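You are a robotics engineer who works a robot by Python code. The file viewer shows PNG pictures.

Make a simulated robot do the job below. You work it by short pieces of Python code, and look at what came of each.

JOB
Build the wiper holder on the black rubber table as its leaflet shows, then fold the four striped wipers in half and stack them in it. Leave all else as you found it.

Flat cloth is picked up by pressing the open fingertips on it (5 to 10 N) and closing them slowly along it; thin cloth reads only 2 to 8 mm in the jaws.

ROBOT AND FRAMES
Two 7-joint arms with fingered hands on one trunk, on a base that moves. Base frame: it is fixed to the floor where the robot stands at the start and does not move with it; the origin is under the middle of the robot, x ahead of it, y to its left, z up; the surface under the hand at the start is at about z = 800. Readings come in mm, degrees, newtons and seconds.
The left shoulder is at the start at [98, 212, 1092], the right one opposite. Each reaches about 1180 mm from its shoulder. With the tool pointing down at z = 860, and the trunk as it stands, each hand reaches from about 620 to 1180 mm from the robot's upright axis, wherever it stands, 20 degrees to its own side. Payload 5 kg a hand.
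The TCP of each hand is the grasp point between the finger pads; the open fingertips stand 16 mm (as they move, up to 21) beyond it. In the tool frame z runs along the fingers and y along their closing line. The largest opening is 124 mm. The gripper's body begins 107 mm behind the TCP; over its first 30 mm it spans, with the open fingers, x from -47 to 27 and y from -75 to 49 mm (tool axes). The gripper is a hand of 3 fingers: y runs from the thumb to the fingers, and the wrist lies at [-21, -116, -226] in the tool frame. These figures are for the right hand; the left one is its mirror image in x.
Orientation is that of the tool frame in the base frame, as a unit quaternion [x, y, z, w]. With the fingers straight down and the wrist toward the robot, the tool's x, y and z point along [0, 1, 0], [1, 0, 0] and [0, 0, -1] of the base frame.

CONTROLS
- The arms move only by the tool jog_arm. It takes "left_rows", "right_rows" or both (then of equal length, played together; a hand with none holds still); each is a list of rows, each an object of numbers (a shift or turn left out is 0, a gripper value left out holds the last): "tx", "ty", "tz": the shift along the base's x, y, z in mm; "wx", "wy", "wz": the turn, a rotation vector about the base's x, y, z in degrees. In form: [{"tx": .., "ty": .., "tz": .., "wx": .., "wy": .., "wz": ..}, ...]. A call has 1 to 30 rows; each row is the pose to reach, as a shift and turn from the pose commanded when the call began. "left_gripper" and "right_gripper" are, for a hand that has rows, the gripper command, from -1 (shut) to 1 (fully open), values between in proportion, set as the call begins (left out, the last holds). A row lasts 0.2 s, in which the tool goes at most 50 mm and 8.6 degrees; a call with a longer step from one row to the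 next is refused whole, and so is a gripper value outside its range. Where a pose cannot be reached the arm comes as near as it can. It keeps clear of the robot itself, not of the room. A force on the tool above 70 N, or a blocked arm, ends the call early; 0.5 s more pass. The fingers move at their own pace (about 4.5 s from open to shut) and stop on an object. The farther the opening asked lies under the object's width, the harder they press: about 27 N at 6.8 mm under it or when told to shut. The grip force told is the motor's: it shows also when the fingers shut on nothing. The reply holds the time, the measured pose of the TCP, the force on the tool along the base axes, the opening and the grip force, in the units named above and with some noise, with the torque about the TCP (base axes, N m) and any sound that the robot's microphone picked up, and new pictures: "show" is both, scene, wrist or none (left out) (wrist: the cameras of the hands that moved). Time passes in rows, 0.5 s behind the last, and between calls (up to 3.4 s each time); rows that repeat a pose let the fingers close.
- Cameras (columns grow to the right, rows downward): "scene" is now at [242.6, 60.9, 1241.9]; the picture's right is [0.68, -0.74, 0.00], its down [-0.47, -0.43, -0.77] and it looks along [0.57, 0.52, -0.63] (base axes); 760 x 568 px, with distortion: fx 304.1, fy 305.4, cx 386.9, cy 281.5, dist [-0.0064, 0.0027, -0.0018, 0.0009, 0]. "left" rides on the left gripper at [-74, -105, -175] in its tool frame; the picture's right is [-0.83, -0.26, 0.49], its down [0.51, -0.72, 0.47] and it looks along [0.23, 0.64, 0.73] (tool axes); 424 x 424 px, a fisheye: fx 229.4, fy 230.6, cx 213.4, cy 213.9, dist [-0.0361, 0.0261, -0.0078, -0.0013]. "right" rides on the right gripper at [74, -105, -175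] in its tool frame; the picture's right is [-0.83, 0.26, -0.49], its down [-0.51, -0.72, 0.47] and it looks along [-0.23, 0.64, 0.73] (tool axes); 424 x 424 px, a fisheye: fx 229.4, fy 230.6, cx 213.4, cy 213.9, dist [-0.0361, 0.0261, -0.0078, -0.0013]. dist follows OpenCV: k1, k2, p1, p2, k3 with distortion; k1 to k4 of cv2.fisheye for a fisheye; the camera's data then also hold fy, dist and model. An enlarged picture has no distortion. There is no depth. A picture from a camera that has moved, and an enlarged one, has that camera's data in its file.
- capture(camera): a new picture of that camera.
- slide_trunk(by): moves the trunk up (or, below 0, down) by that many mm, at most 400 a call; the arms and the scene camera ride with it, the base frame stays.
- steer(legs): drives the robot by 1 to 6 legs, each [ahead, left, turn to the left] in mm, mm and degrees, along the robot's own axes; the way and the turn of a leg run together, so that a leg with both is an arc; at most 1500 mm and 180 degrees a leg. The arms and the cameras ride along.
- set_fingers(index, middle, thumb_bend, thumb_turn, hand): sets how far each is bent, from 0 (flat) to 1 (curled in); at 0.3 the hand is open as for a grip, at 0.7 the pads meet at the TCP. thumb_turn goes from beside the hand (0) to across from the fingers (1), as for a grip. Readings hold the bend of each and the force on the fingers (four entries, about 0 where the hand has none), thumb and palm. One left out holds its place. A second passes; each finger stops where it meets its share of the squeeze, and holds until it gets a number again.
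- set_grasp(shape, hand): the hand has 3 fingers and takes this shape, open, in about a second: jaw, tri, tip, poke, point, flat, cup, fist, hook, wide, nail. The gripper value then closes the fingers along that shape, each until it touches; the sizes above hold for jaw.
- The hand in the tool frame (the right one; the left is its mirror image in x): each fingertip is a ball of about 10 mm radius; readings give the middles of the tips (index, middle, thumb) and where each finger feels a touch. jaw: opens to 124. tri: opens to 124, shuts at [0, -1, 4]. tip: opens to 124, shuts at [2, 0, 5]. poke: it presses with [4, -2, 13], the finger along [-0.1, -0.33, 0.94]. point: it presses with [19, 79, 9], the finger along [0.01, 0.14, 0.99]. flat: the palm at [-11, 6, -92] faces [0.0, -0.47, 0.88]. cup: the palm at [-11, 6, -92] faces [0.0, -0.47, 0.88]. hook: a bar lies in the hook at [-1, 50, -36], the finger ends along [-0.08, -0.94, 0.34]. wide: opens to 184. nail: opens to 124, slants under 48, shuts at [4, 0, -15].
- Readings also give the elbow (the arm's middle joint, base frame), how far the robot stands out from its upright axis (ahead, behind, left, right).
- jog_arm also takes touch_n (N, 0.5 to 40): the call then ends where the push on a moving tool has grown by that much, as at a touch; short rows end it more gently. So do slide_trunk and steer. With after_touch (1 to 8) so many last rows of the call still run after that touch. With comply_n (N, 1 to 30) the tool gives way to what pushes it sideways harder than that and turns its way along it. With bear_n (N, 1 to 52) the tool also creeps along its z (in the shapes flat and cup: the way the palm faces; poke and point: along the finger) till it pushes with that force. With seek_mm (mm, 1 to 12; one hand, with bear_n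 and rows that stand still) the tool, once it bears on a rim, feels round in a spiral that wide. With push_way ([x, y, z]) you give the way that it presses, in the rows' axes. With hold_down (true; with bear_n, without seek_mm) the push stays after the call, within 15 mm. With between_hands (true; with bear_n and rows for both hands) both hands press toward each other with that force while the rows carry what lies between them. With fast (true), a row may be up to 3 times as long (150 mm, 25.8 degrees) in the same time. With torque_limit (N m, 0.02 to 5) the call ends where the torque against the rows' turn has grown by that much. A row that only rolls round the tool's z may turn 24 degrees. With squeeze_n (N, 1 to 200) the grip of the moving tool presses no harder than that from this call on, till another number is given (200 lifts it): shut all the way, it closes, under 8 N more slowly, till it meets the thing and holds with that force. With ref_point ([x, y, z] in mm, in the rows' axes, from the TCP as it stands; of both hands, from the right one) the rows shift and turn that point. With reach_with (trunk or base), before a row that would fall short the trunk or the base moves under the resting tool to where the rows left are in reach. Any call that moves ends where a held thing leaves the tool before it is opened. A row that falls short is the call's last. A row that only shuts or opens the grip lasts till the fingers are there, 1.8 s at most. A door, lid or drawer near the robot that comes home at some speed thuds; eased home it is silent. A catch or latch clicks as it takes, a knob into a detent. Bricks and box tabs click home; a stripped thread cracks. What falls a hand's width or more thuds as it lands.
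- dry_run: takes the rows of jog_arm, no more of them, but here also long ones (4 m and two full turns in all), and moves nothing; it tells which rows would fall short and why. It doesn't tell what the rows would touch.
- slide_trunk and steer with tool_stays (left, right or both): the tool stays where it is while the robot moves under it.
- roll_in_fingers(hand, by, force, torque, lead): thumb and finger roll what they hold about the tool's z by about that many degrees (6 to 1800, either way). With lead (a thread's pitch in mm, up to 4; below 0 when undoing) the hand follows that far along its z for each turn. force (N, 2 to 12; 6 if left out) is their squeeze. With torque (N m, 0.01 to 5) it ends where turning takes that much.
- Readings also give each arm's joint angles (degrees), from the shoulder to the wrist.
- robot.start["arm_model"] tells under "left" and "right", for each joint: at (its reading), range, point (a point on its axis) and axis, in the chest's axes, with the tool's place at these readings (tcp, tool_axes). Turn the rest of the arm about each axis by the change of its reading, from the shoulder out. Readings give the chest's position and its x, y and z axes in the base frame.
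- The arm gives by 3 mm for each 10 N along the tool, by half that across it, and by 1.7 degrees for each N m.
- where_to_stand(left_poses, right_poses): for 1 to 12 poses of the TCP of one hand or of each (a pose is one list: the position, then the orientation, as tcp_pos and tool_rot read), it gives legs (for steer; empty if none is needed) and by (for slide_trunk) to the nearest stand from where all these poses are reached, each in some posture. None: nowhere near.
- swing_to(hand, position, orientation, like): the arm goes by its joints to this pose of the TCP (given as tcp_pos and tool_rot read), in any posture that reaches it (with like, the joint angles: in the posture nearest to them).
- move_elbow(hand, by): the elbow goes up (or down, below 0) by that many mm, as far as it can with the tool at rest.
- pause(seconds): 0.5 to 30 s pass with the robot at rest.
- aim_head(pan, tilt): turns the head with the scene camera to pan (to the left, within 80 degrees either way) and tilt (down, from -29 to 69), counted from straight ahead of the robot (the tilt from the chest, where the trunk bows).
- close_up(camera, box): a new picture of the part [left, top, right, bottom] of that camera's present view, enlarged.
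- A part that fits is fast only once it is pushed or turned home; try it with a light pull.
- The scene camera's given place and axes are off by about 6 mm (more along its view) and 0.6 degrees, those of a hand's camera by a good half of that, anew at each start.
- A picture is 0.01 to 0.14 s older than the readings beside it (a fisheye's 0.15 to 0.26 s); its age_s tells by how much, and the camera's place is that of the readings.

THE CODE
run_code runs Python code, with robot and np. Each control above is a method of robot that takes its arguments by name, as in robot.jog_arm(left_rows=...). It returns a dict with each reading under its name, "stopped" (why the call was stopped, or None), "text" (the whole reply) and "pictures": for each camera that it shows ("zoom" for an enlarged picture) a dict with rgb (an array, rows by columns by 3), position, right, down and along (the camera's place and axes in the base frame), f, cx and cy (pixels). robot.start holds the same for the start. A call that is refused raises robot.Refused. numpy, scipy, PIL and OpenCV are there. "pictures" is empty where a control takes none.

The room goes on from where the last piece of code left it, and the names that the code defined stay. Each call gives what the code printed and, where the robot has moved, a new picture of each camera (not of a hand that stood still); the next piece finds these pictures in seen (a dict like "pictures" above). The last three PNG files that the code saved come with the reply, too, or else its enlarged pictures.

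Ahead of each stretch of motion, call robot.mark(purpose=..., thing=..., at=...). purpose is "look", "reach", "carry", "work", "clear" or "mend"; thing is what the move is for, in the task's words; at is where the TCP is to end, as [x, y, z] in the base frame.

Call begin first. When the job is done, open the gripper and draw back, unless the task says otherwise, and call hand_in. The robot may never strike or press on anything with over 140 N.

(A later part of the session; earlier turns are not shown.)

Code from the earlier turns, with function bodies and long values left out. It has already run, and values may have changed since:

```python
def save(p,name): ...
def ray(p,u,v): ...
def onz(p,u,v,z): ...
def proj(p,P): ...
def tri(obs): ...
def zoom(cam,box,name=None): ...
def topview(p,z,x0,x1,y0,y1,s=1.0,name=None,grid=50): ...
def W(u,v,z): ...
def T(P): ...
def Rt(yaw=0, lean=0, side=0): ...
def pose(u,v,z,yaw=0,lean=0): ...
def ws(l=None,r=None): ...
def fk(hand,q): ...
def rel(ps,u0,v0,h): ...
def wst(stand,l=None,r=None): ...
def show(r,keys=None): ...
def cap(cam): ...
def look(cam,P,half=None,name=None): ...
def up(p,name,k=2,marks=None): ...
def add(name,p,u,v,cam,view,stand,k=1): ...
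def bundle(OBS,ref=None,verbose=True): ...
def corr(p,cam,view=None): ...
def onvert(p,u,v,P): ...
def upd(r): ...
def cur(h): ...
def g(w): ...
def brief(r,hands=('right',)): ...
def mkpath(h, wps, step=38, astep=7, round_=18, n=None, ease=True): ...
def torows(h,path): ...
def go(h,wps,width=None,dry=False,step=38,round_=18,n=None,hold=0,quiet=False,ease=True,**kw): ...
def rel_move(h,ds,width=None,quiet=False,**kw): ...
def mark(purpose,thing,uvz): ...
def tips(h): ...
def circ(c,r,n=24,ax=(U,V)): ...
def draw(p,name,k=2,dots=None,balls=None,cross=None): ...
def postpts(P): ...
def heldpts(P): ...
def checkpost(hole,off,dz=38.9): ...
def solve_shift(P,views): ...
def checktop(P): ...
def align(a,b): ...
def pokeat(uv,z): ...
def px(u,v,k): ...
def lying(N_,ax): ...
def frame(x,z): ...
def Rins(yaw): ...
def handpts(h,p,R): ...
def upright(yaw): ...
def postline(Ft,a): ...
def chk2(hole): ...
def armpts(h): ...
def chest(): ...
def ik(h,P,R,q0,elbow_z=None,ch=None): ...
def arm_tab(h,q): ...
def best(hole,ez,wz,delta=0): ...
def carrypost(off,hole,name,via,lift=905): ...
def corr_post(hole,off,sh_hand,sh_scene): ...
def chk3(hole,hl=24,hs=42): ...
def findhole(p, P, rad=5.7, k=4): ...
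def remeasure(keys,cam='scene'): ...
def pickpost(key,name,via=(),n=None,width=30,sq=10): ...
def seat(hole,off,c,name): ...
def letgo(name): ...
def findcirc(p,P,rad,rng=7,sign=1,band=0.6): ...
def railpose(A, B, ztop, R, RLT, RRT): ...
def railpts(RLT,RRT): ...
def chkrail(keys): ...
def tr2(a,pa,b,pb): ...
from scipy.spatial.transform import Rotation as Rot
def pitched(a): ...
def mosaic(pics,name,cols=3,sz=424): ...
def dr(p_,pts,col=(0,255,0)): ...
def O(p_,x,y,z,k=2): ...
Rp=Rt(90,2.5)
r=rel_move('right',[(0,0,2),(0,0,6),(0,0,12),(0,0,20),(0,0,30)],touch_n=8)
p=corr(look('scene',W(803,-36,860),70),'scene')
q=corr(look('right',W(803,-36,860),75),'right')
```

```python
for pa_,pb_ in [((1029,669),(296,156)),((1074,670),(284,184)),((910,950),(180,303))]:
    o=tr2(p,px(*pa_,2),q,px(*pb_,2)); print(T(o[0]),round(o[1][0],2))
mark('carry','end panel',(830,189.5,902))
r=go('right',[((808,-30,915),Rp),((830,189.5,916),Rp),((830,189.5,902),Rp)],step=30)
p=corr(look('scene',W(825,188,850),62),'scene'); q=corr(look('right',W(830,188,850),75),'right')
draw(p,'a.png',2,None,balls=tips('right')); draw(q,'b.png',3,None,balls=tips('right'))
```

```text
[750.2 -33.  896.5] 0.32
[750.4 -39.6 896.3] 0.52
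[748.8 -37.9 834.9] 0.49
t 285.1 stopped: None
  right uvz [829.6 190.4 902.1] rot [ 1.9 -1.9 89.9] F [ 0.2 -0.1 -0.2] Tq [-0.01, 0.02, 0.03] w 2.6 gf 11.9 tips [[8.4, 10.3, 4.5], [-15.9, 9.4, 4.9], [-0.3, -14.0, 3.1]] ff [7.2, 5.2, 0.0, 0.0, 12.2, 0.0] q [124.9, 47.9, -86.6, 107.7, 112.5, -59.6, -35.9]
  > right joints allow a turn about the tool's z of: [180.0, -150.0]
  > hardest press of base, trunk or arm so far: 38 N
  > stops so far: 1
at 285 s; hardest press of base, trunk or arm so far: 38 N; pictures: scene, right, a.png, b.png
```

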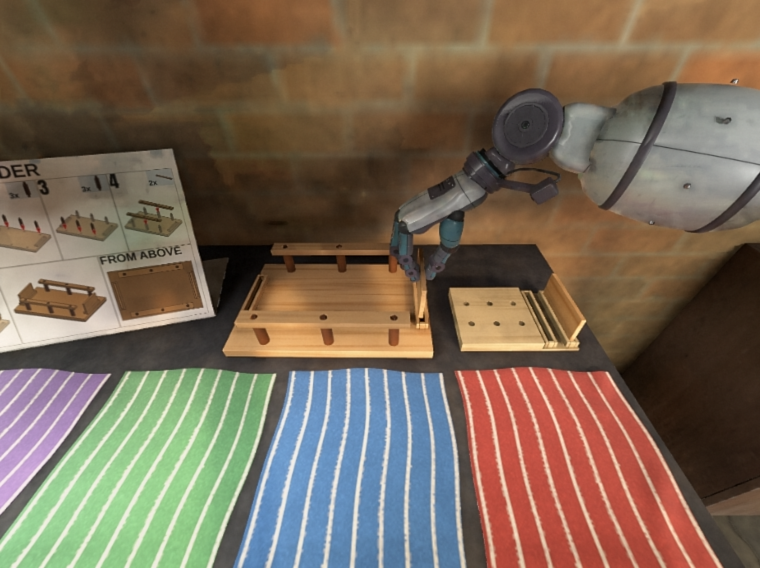

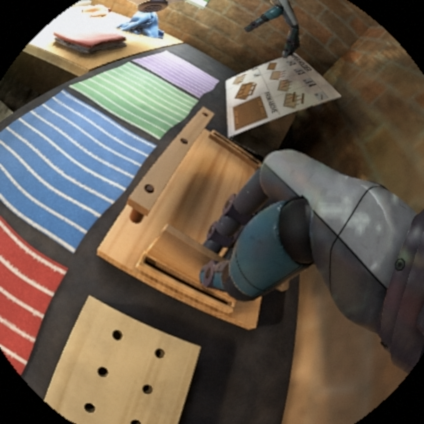

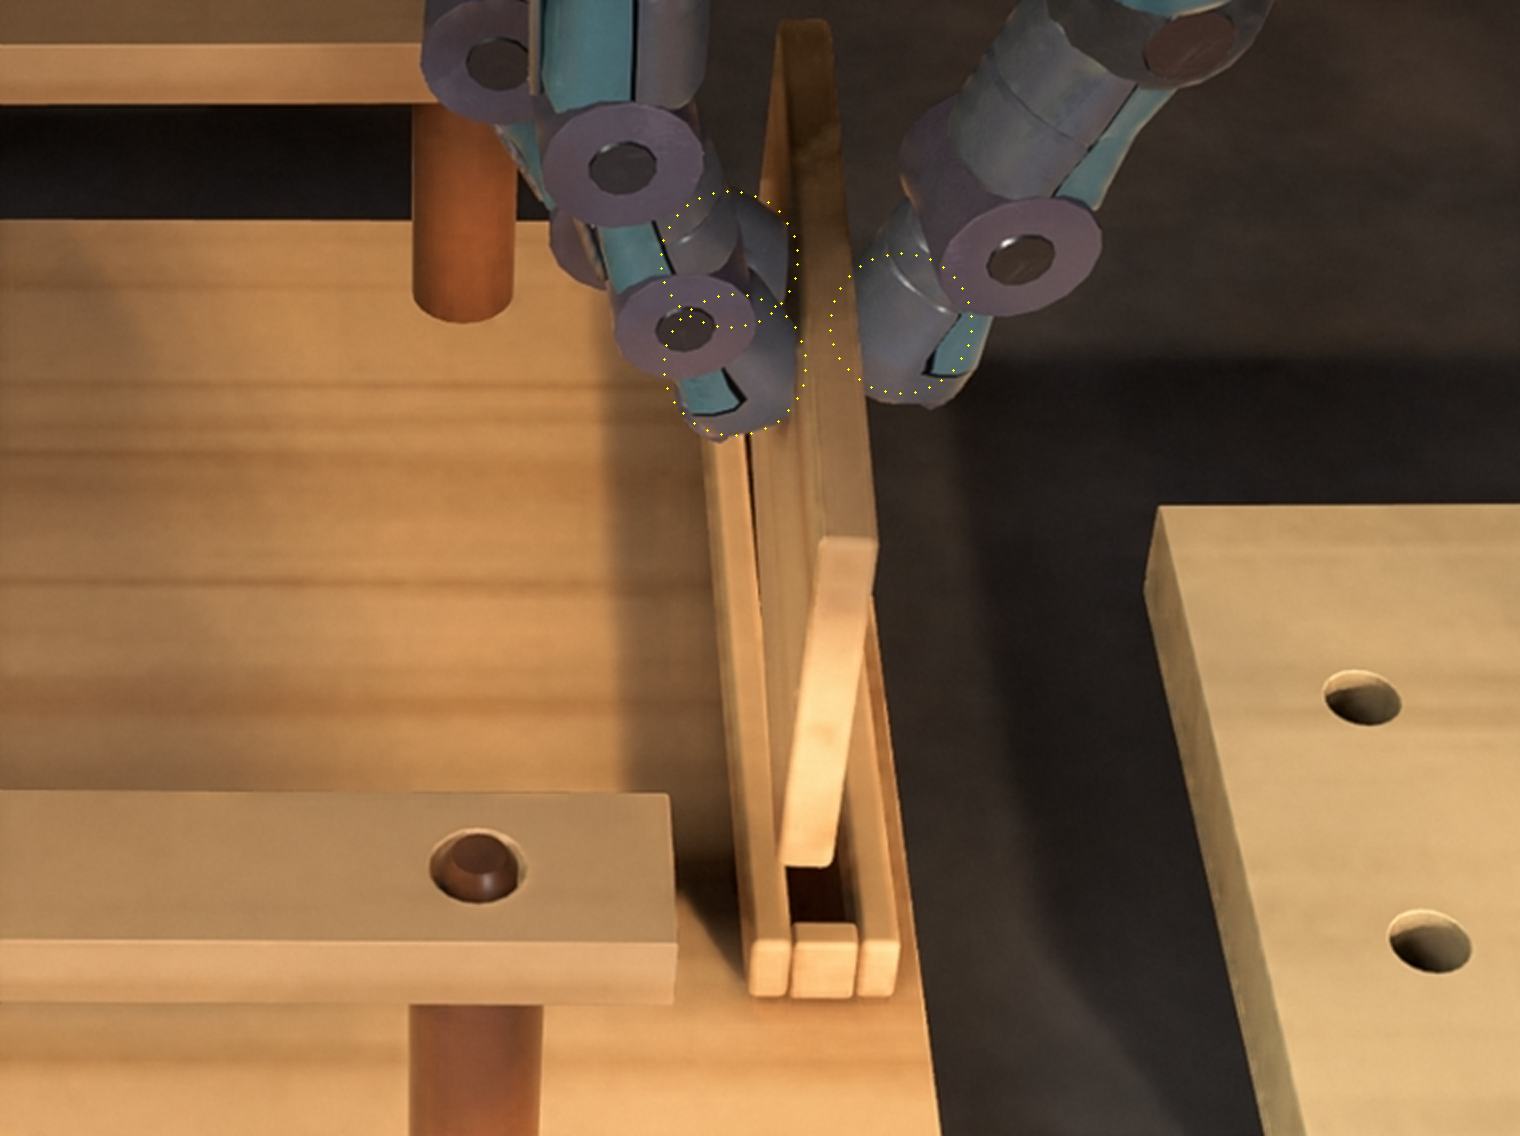

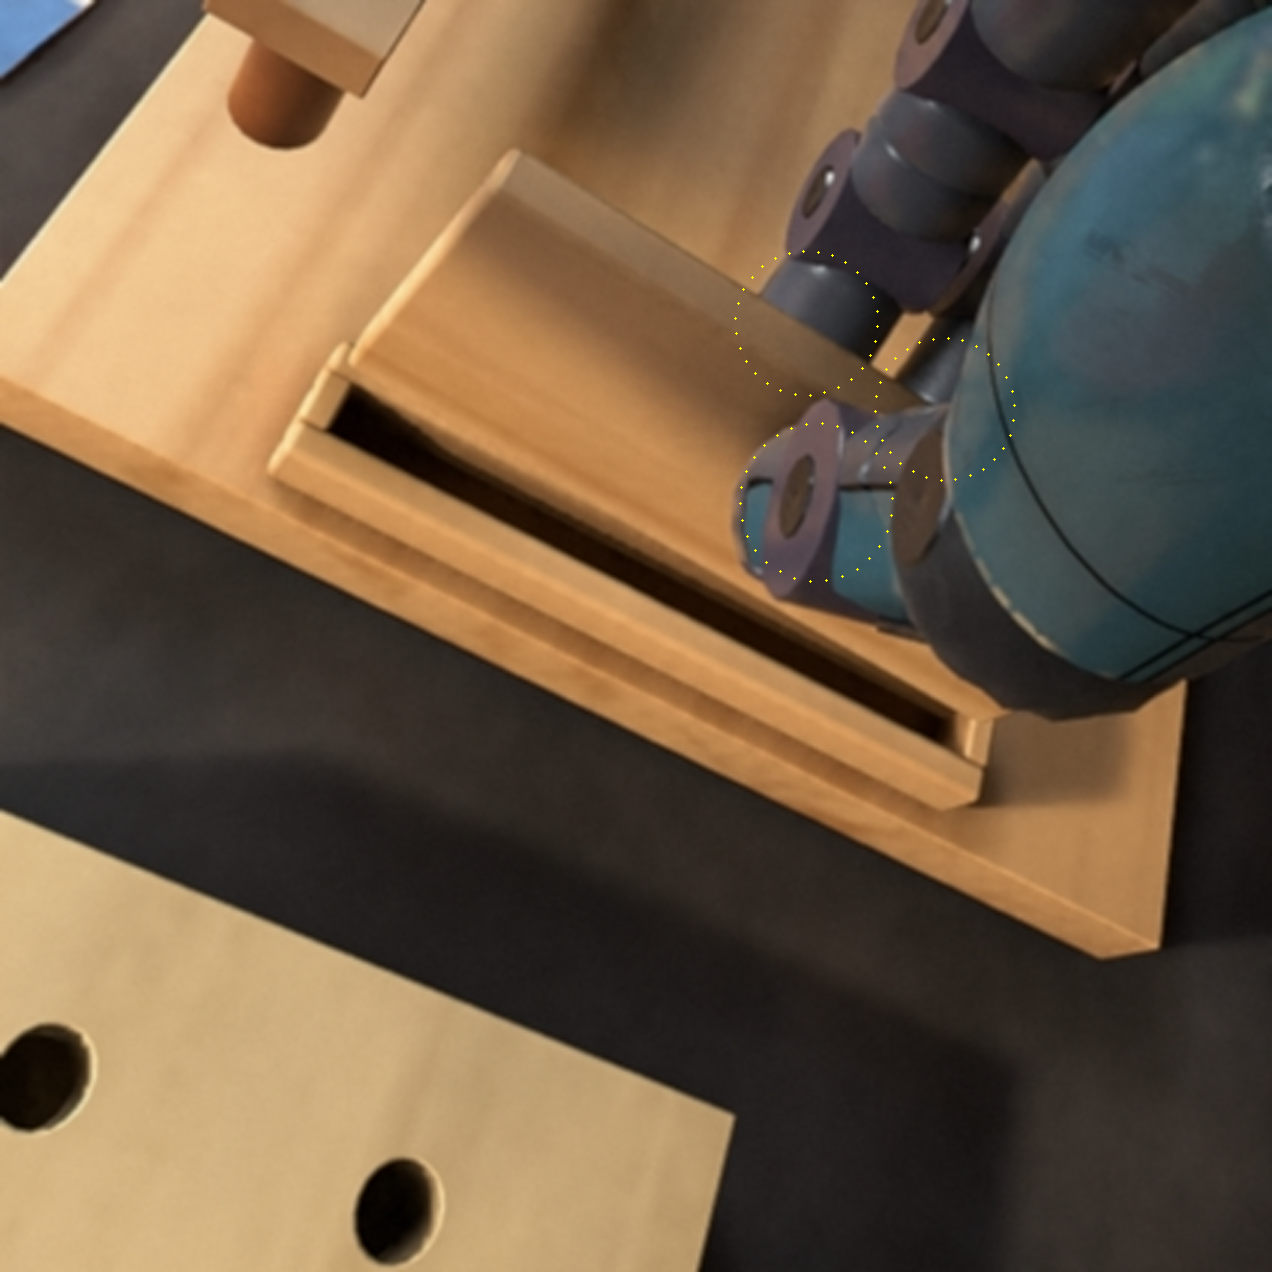

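```python
res={}
for nm,pa_,pb_ in [('NBR',(833,866),(352,361)),('slotNR',(853,924),(326,430)),('NTL',(819,539),(518,150)),('NTR',(876,539),(500,190))]:
    o=tr2(p,px(*pa_,2),q,px(*pb_,3)); res[nm]=T(o[0]); print(nm,T(o[0]),round(o[1][0],2))
zb=res['NBR'][2]; zs=res['slotNR'][2]; zt=res['NTL'][2]
print('NBL',O(p,779,864,zb),'slotNL',O(p,791,924,zs))
print('far top',O(p,779,20,zt),O(p,829,20,zt),O(p,779,20,zt-2))
print('FBR hand',O(q,983,719,zb,3),O(q,983,719,zb-2,3),'slotFR',O(q,965,756,zs,3))
print('slot left wall inner edge',O(p,746,440,zs),O(p,760,600,zs),O(p,783,860,zs),' panel bottom-left edge',O(p,751,440,zb),O(p,761,600,zb))
```

```text
NBR [771.4 188.2 848.9] 0.8
slotNR [774.1 183.8 833.4] 0.72
NTL [773.2 193.9 909.4] 0.08
NTR [773.2 186.8 909.7] 0.44
NBL [771.1 195.2 848.9] slotNL [773.5 192.2 833.4]
far top [889.1 190.1 909.4] [889.1 182.5 909.4] [891.9 189.7 907.4]
FBR hand [890.1 184.  848.9] [891.3 184.9 846.9] slotFR [897.2 183.9 833.4]
slot left wall inner edge [877.8 191.3 833.4] [840.1 191.7 833.4] [785.7 192.4 833.4]  panel bottom-left edge [860.4 192.7 848.9] [824.1 193.8 848.9]
at 285 s; hardest press of base, trunk or arm so far: 38 N; pictures: none, as the robot has not moved
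```

```python
Uv=W(1,0,0)-W(0,0,0); Vv=W(0,1,0)-W(0,0,0)
def place_tf(h,frm,to,ru=0,rv=0,rz=0):
    P0,Rc=cur(h)
    Rr=Rot.from_rotvec(Uv*np.radians(ru)+Vv*np.radians(rv)+np.array([0,0,np.radians(rz)]))
    return T(W(*to)+Rr.apply(P0-W(*frm))),Rr*Rc
t1,Rn=place_tf('right',(830.9,189.9,848),(834.8,187.7,839.5),ru=-1,rv=-1.2,rz=1.5); print(t1)
mark('carry','end panel',(t1[0],t1[1],875))
r=go('right',[(t1+np.array([0,0,4]),Rn),(t1,Rn)],n=4,quiet=True); print(T(cur('right')[0]))
r=go('right',[(t1+np.array([0,0,-22]),Rn)],n=7,ease=False,touch_n=3)
p=corr(look('scene',W(825,188,850),62),'scene'); q=corr(look('right',W(830,188,850),75),'right')
draw(p,'a.png',1,None,balls=tips('right')); draw(q,'b.png',2,None,balls=tips('right'))
```

```text
[832.3 189.1 893.5]
[832.8 188.8 893.2]
t 287.8 stopped: stopped in row 6 (right hand): the force on the tool changed by as much as was asked; the commanded pose now lies on the row's line, as far along as the tool got
  right uvz [832.9 188.8 882.6] rot [ 0.5 -1.9 91.6] F [ 0.7 -0.1  0.4] Tq [-0.01, 0.1, 0.05] w 1.7 gf 12.0 tips [[8.4, 10.3, 4.5], [-15.5, 9.2, 4.7], [0.0, -14.3, 4.7]] ff [6.9, 5.0, 0.0, 0.1, 12.0, 0.1] q [124.2, 47.5, -87.7, 107.3, 111.3, -59.1, -38.1]
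  > right joints allow a turn about the tool's z of: [180.0, -150.0]
  > hardest press of base, trunk or arm so far: 38 N
  > stops so far: 1
  > stopped in row 6 (right hand): the force on the tool changed by as much as was asked; the commanded pose now lies on the row's line, as far along as the tool got
at 288 s; hardest press of base, trunk or arm so far: 38 N; pictures: scene, right, a.png, b.png
```

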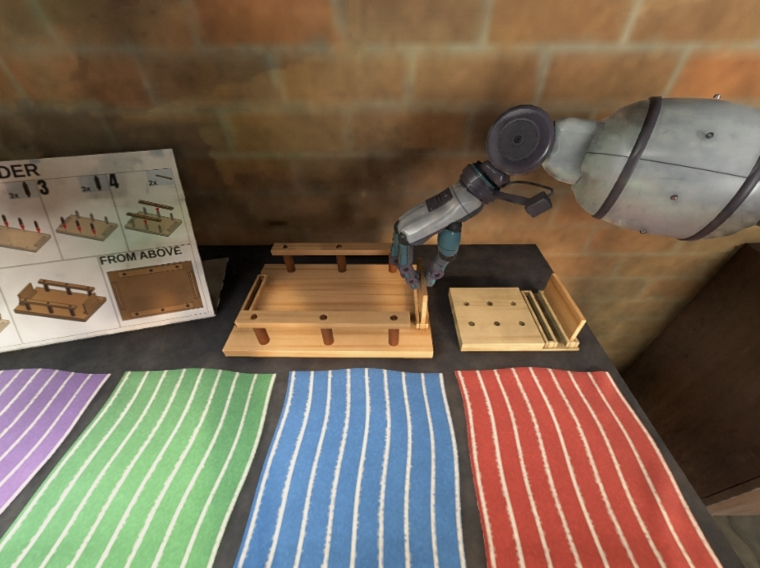

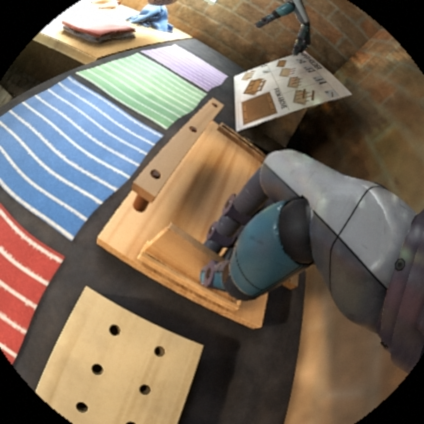

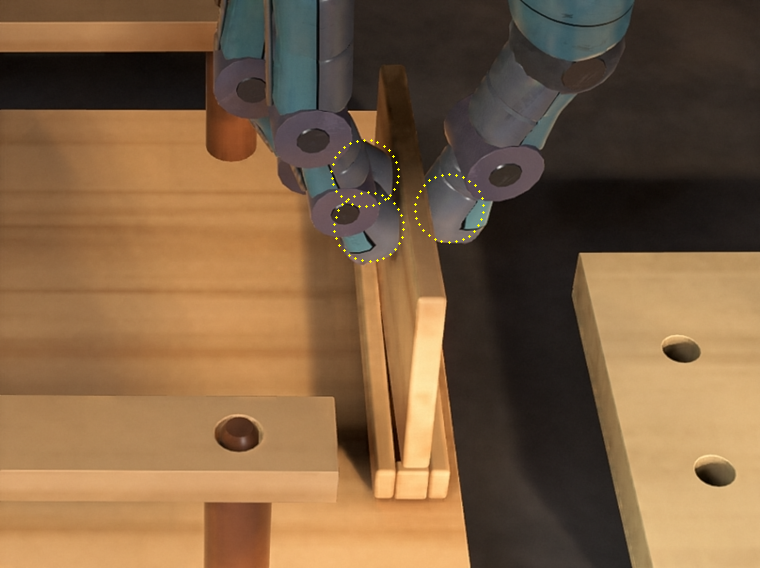

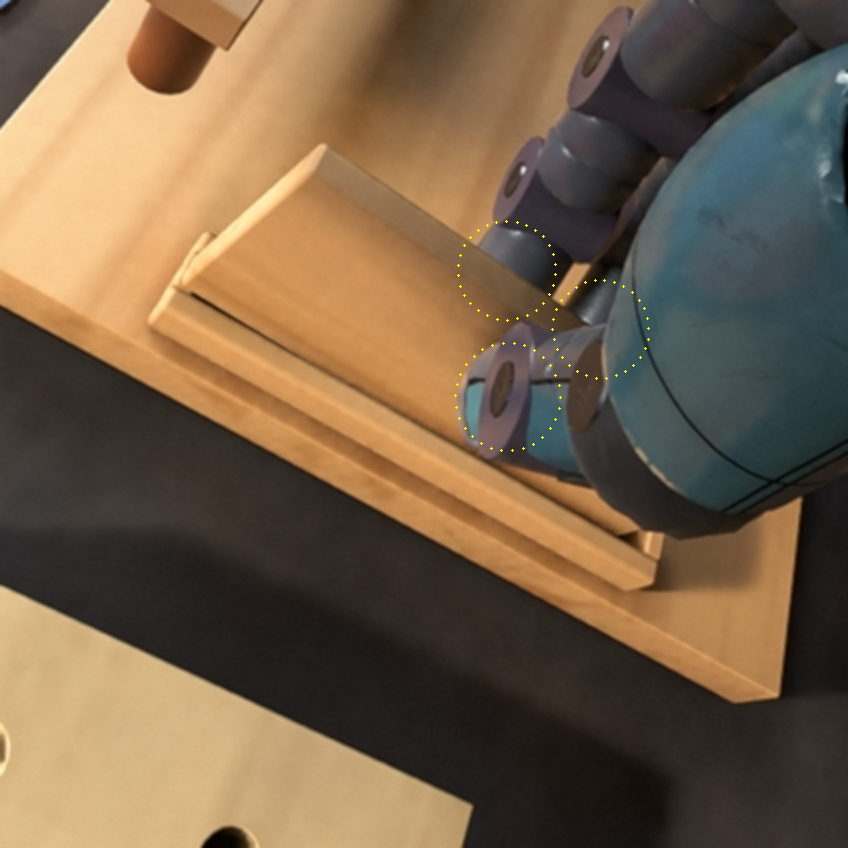

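```python
p=corr(look('scene',W(778,188,838),22),'scene'); q=corr(look('right',W(775,188,835),22),'right'); q2=corr(look('right',W(895,188,835),25),'right')
up(p,'a.png',1); up(q,'b.png',2); up(q2,'c.png',2)
```

```text
at 288 s; hardest press of base, trunk or arm so far: 38 N; pictures: a.png, b.png, c.png
```

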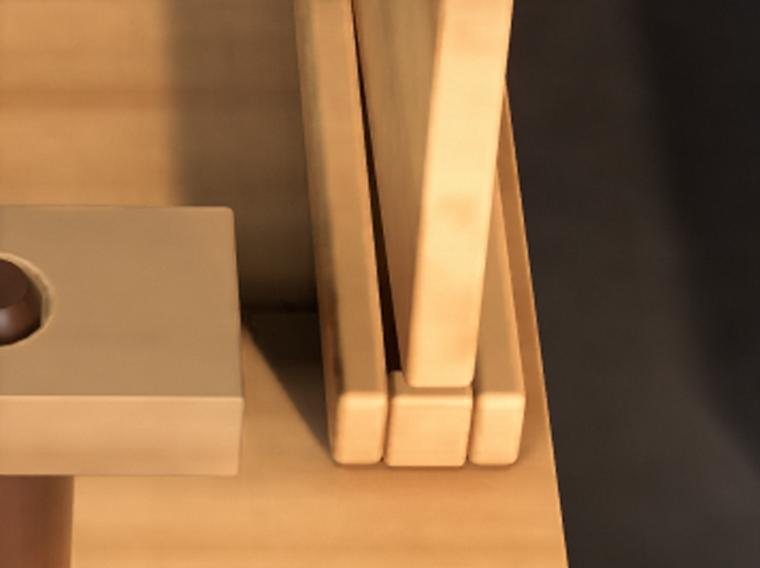

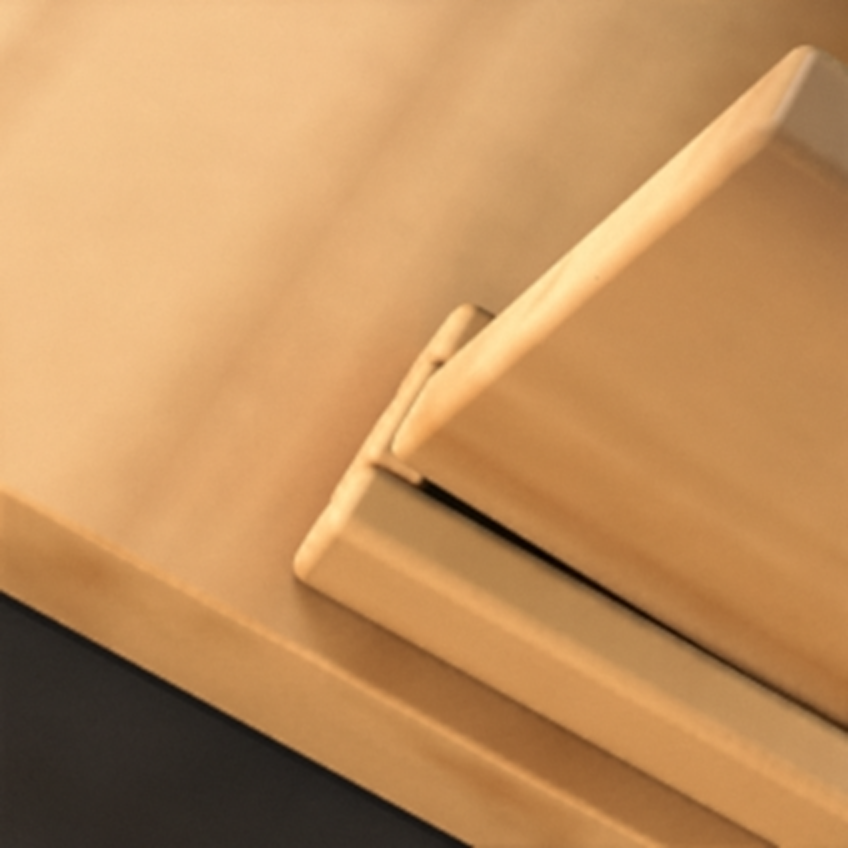

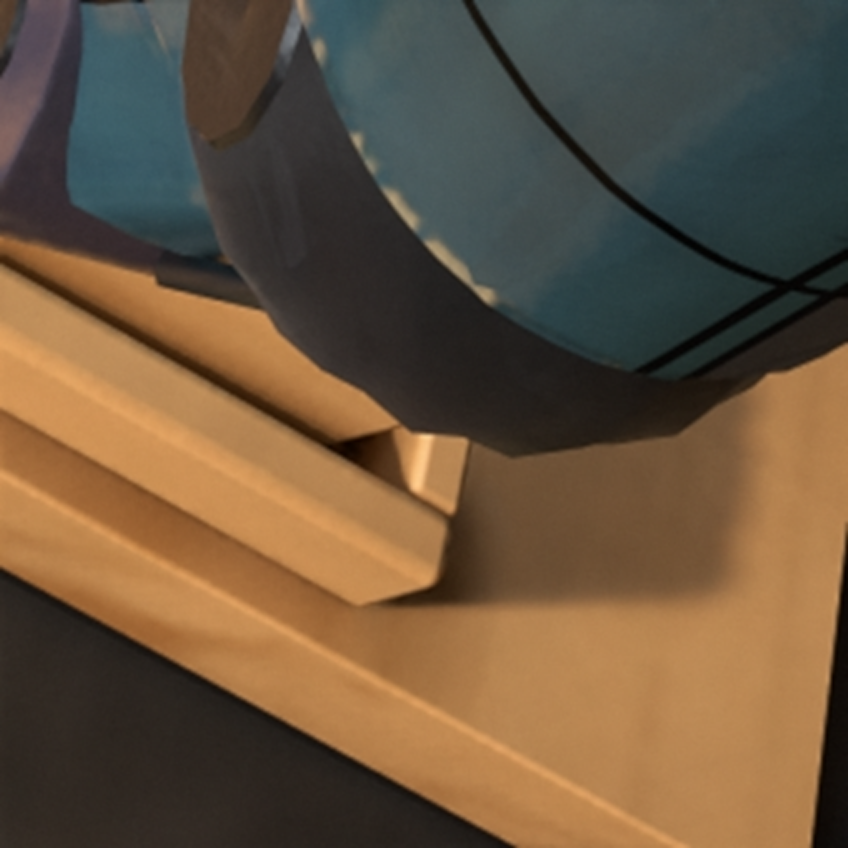

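```python
P0,Rc=cur('right'); t=T(P0)
R2=Rot.from_rotvec(Vv*np.radians(-1.0))*Rc; R3=Rot.from_rotvec(Vv*np.radians(-3.0))*Rc
r=go('right',[(t+np.array([3.2,0.4,1.0]),R2)],n=2,quiet=True,ease=False)
t=T(cur('right')[0]); print(t)
r=go('right',[(t+np.array([-0.5,0,-4]),R3),(t+np.array([-0.8,0,-14]),R3)],n=6,round_=1,ease=False,touch_n=4)
p=corr(look('scene',W(825,188,850),62),'scene'); q=corr(look('right',W(830,188,850),75),'right')
draw(p,'a.png',1,None,balls=tips('right')); draw(q,'b.png',2,None,balls=tips('right'))
```

```text
[835.3 188.9 884. ]
t 290.1 stopped: stopped in row 5 (right hand): the force on the tool changed by as much as was asked; the commanded pose now lies on the row's line, as far along as the tool got
  right uvz [835.  188.8 881.6] rot [-2.  -4.2 91.5] F [ 0.5 -0.2  0.8] Tq [-0.02, 0.1, 0.04] w 1.3 gf 12.1 tips [[9.3, 7.7, 4.1], [-15.5, 9.2, 4.7], [0.0, -14.3, 4.7]] ff [7.0, 5.1, 0.0, 0.0, 12.2, 0.0] q [124.1, 48.1, -87.6, 108.7, 108.6, -57.6, -37.8]
  > right joints allow a turn about the tool's z of: [180.0, -150.0]
  > hardest press of base, trunk or arm so far: 38 N
  > stops so far: 1
  > stopped in row 5 (right hand): the force on the tool changed by as much as was asked; the commanded pose now lies on the row's line, as far along as the tool got
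at 290 s; hardest press of base, trunk or arm so far: 38 N; pictures: scene, a.png, b.png
```

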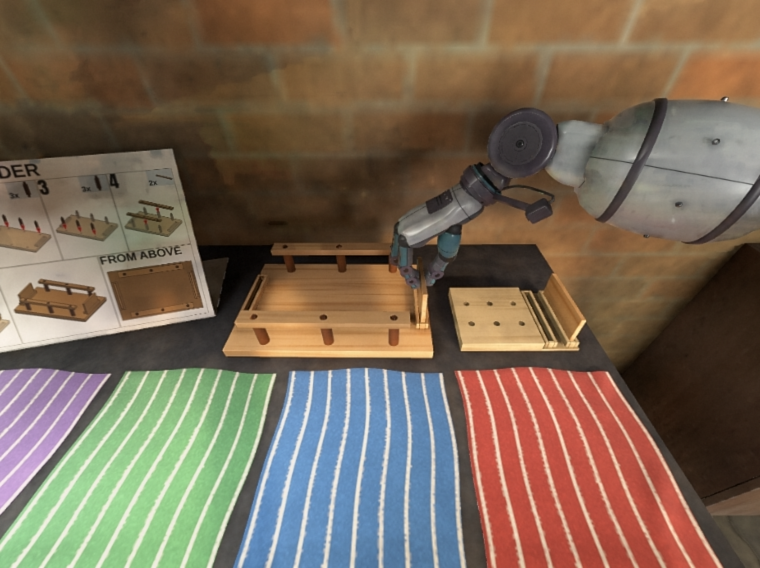

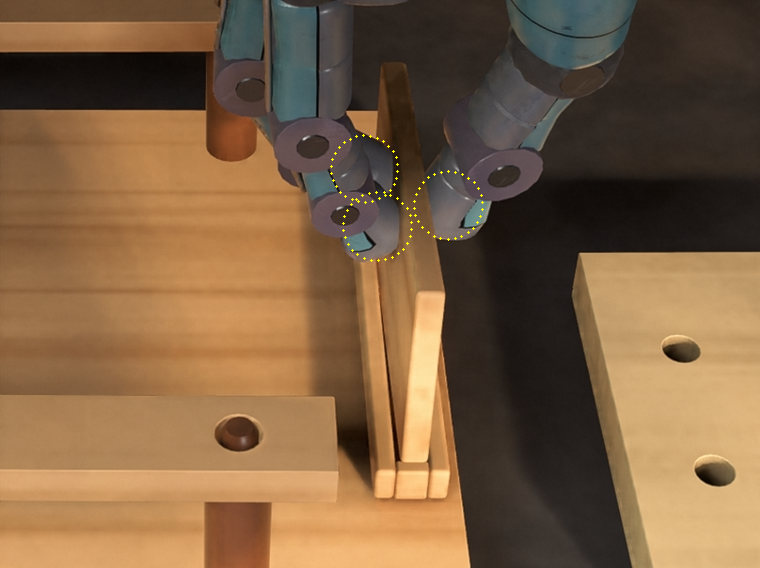

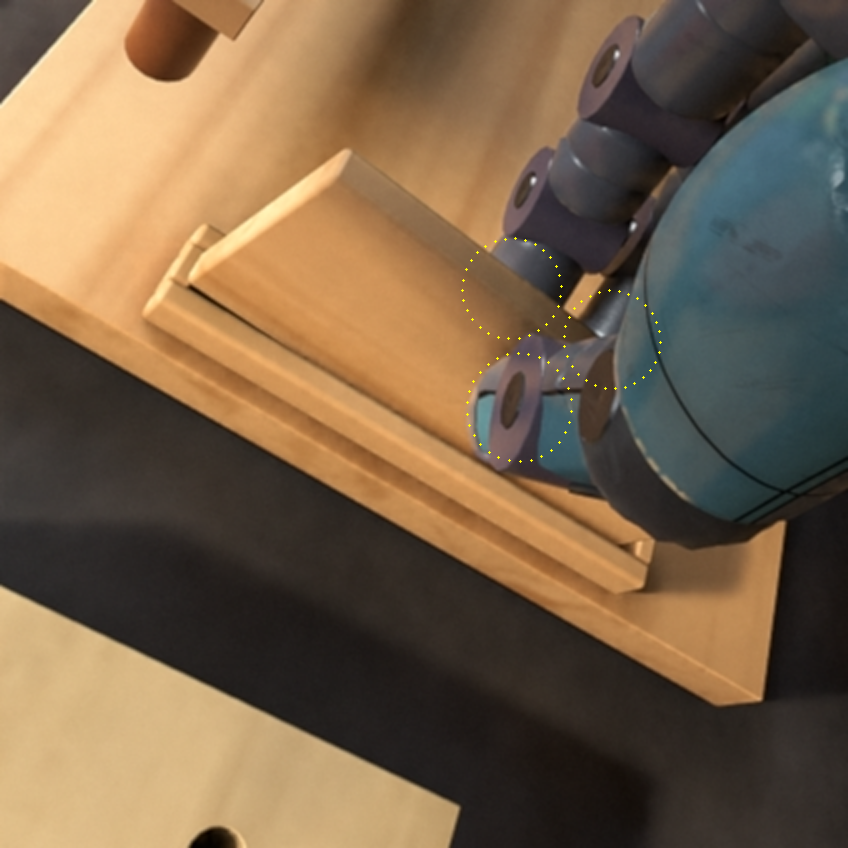

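```python
for nm,pa_,pb_ in [('NTL',(416,292),(347,150)),('NTR',(444,292),(336,176)),('NBR',(429,461),(189,279))]:
    o=tr2(p,pa_,q,px(*pb_,2)); print(nm,T(o[0]),round(o[1][0],2))
p=corr(look('scene',W(778,188,838),22),'scene'); q=corr(look('right',W(775,188,835),22),'right'); q2=corr(look('right',W(895,188,835),25),'right')
up(p,'a.png',1); up(q,'b.png',2); up(q2,'c.png',2)
```

```text
NTL [780.2 190.2 894. ] 0.18
NTR [780.2 183.2 894.8] 0.44
NBR [773.7 183.1 834.2] 0.73
at 290 s; hardest press of base, trunk or arm so far: 38 N; pictures: a.png, b.png, c.png
```

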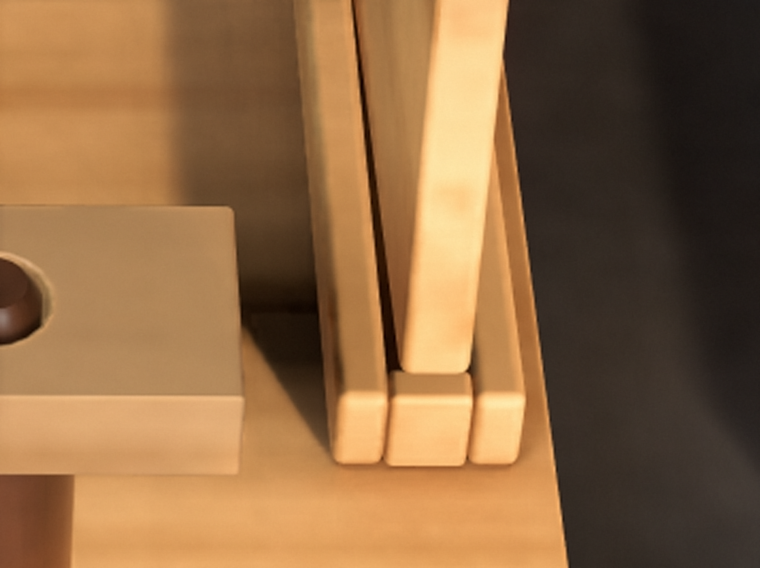

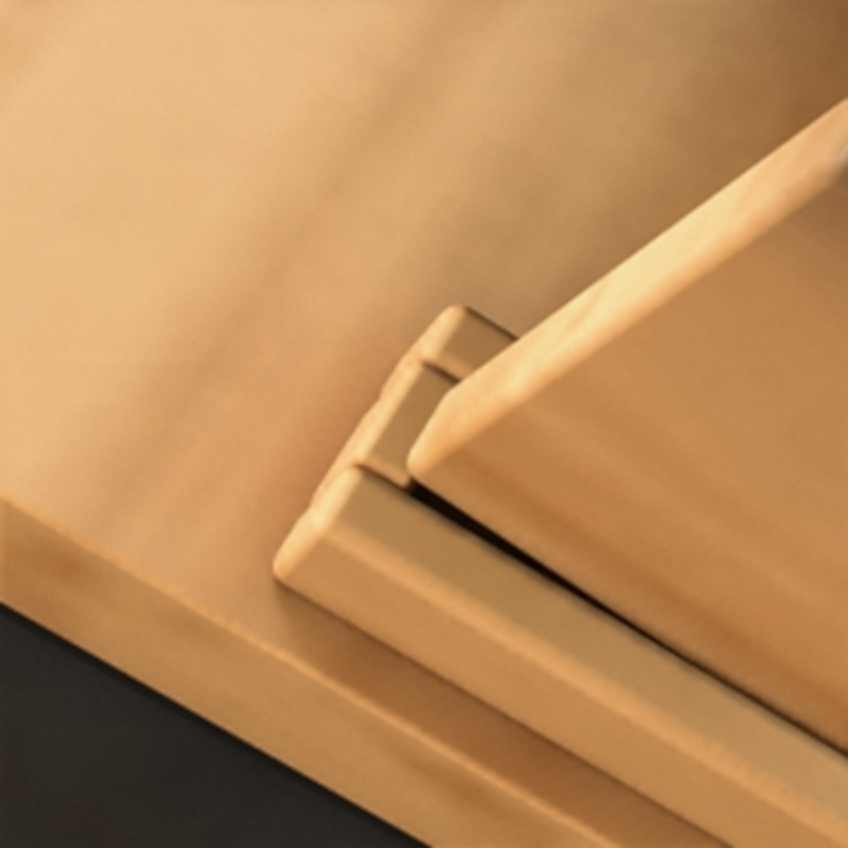

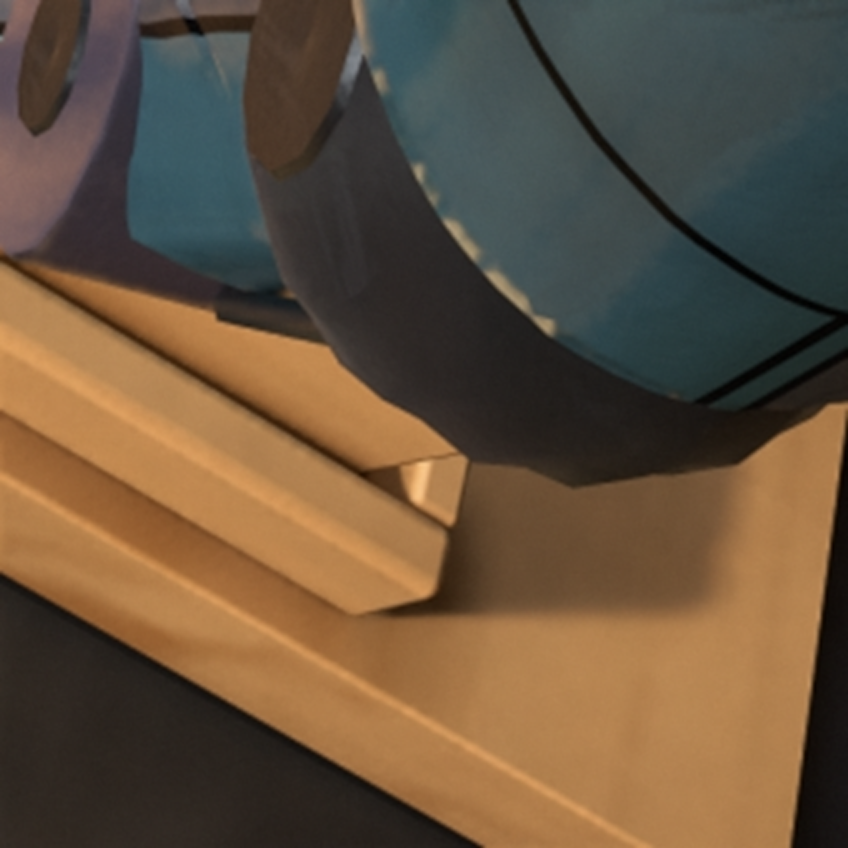

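```python
r=rel_move('right',[(1.5,0.3,0.8),(3,0.5,0.8)],quiet=True); print(T(cur('right')[0]),r['right_wrist_force'])
r=rel_move('right',[(0,0,-1.5),(-1,0,-3.5),(-2.5,0,-5.5),(-4,0,-8),(-4.5,0,-11)],touch_n=4)
p=corr(look('scene',W(825,188,850),62),'scene'); q=corr(look('right',W(830,188,850),75),'right')
draw(p,'a.png',1,None); draw(q,'b.png',2,None)
```

```text
[837.8 188.9 882.8] [-0.9, -0.7, 0.3]
t 292.6 stopped: stopped in row 5 (right hand): the force on the tool changed by as much as was asked; the commanded pose now lies on the row's line, as far along as the tool got
  right uvz [834.2 189.3 876.1] rot [-2.2 -4.3 91.6] F [ 0.4 -0.2  0.7] Tq [-0.02, -0.01, 0.08] w 0.7 gf 12.1 tips [[9.4, 9.1, 5.6], [-15.1, 7.7, 4.5], [0.0, -14.3, 4.7]] ff [6.1, 6.4, 0.0, 0.1, 12.6, 0.0] q [123.4, 48.2, -87.4, 109.1, 107.7, -57.2, -37.7]
  > right joints allow a turn about the tool's z of: [180.0, -150.0]
  > hardest press of base, trunk or arm so far: 38 N
  > stops so far: 1
  > stopped in row 5 (right hand): the force on the tool changed by as much as was asked; the commanded pose now lies on the row's line, as far along as the tool got
at 293 s; hardest press of base, trunk or arm so far: 38 N; pictures: scene, right, a.png, b.png
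```

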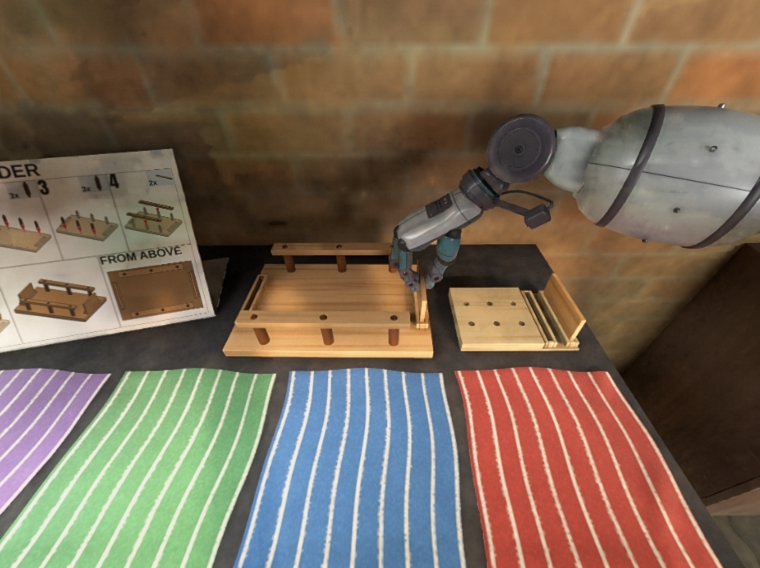

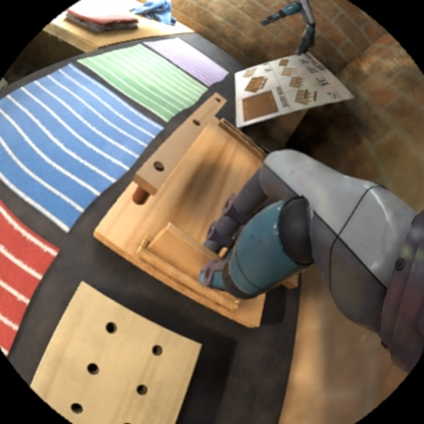

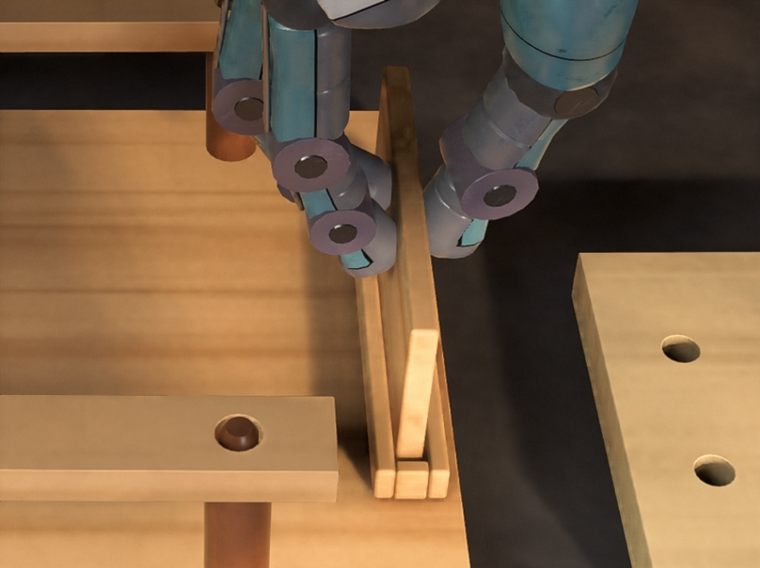

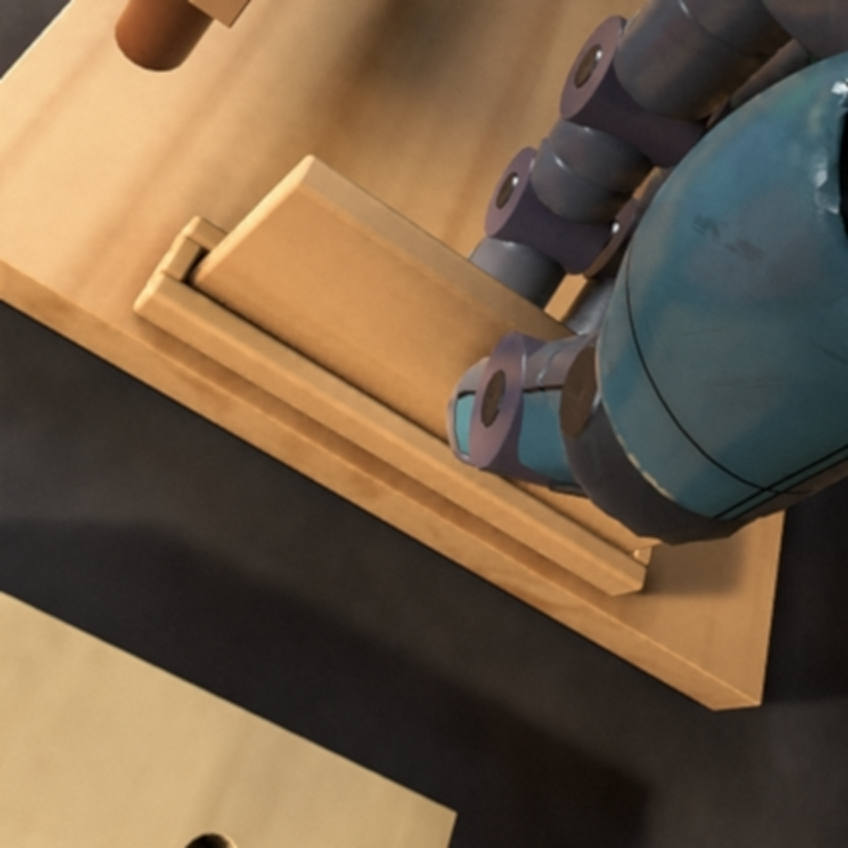

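```python
mark('clear','end panel',(834,189,905))
r=rel_move('right',[(0,0,0.5),(0,0,2),(0,0,10)],width=22,quiet=True)
Rp2=Rt(91.6,2.0)
mark('reach','second end panel',(807,-71.5,878))
r=go('right',[((833,187,915),None),((807,-71.5,908),Rp2),((807,-71.5,880),Rp2)])
p=corr(look('scene',W(803,-72,860),60),'scene'); q=corr(look('right',W(803,-72,860),75),'right')
N1=[W(u,v,863.5) for u in np.linspace(750,867.5,30) for v in (-69.3,-76.2)]
draw(p,'a.png',1,N1,balls=tips('right')); draw(q,'b.png',2,N1,balls=tips('right'))
```

```text
t 297.3 stopped: None
  right uvz [807.2 -71.4 879. ] rot [ 1.6 -1.5 91.6] F [ 0.2 -0.1  0.2] Tq [-0.03, 0.02, 0.04] w 23.1 gf 0.0 tips [[8.9, 19.8, 5.0], [-16.4, 21.0, 5.0], [0.0, -22.4, 3.2]] ff [0.0, 0.0, 0.0, 0.0, 0.0, 0.0] q [119.3, 70.4, -82.4, 103.7, 122.5, -72.8, -63.3]
  > right joints allow a turn about the tool's z of: [200.0, -130.0]
  > hardest press of base, trunk or arm so far: 38 N
  > stops so far: 1
at 297 s; hardest press of base, trunk or arm so far: 38 N; pictures: scene, right, a.png, b.png
```

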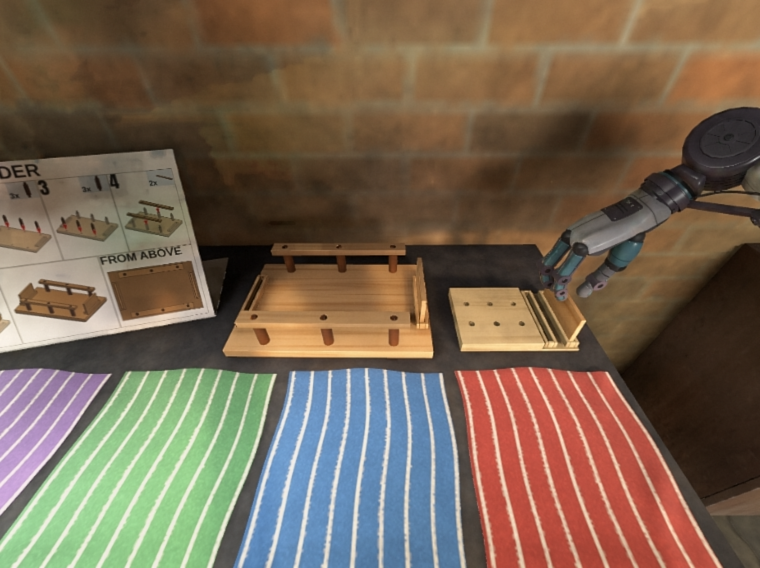

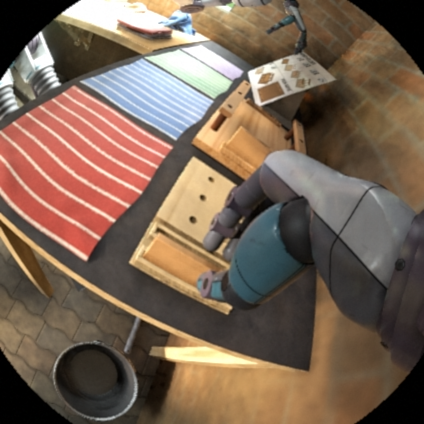

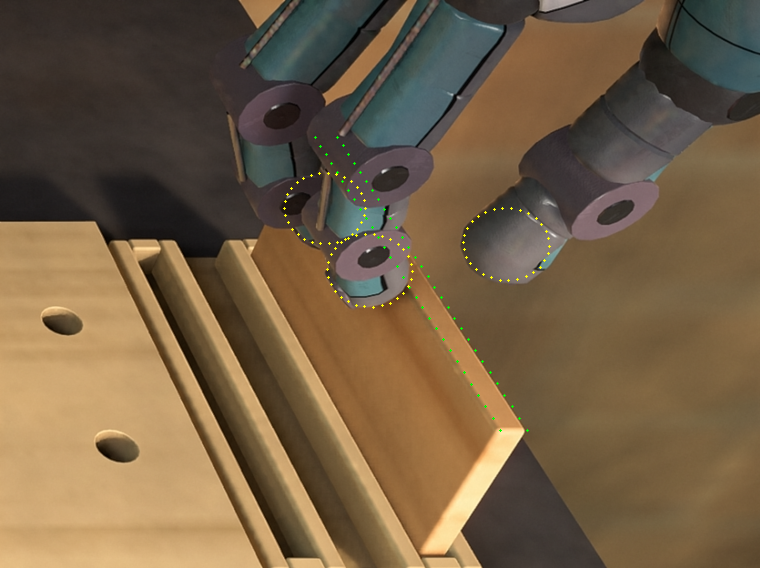

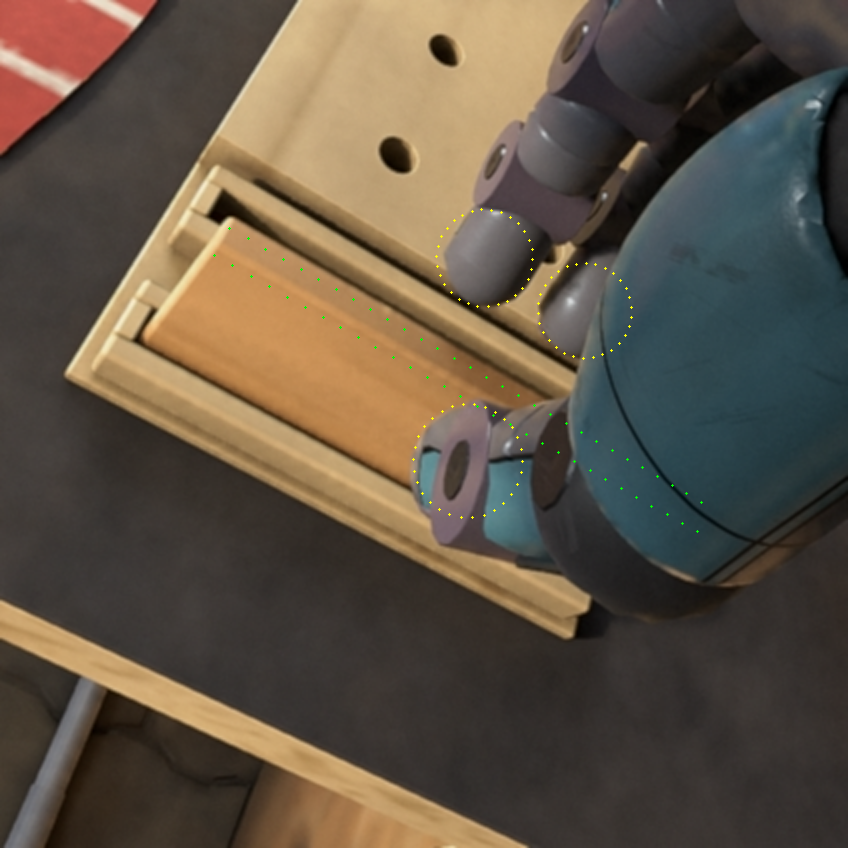

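```python
r=go('right',[((807,-69.7,874),Rp2),((807,-69.7,856.5),Rp2)],step=6,round_=2,touch_n=3,quiet=True); print(r['stopped'],T(cur('right')[0]))
assert not r['stopped']
r=rel_move('right',[(0,0,0)]*3,width=0,squeeze_n=12); print(r.get('right_touch'))
mark('carry','second end panel',(832,507,900))
r=rel_move('right',[(0,0,2),(0,0,7),(0,0,14),(0,0,24)],touch_n=8,quiet=True); print(r['stopped'],r['right_gripper_width'],r['right_finger_force'])
assert not r['stopped'] and r['right_finger_force']>8
Rp3=Rt(91.3,2.0)
r=go('right',[((810,-55,955),Rp2),((832,260,958),Rp3),((832.5,507,930),Rp3),((832.5,507,899),Rp3)],step=36,round_=25)
p=corr(look('scene',W(825,505,855),62),'scene'); q=corr(look('right',W(833,505,850),75),'right')
draw(p,'a.png',2,None,balls=tips('right')); draw(q,'b.png',3,None,balls=tips('right'))
```

```text
None [806.9 -69.3 856.7]
t 300.9 stopped: None
  right uvz [807.2 -69.3 856.8] rot [ 1.6 -1.5 91.6] F [0.2 0.1 0.3] Tq [-0.03, 0.02, 0.05] w 4.3 gf 12.6 tips [[9.1, 10.0, 5.5], [-15.4, 9.7, 5.5], [0.5, -14.3, 2.9]] ff [6.6, 4.4, 0.1, 0.1, 11.0, 0.0] q [118.0, 70.3, -83.7, 103.8, 121.9, -70.7, -64.5]
  > right joints allow a turn about the tool's z of: [200.0, -130.0]
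  > hardest press of base, trunk or arm so far: 38 N
  > stops so far: 1
[[9.1, 2.4, 4.3], [-15.2, 1.3, 4.8], [-0.8, -4.9, 3.6]]
None 4.0 11.5
t 307.1 stopped: None
  right uvz [832.  506.8 899.2] rot [ 1.7 -1.4 91.6] F [ 0.5 -0.4  0.1] Tq [-0.01, 0.07, 0.05] w 4.0 gf 12.1 tips [[9.1, 9.6, 5.0], [-14.9, 8.8, 4.7], [1.2, -14.4, 3.5]] ff [6.7, 4.3, 0.0, 0.0, 10.8, 0.1] q [127.7, 13.0, -90.3, 90.3, 103.6, -52.6, -18.3]
  > right joints allow a turn about the tool's z of: [200.0, -150.0]
  > hardest press of base, trunk or arm so far: 38 N
  > stops so far: 1
at 307 s; hardest press of base, trunk or arm so far: 38 N; pictures: scene, right, a.png, b.png
```

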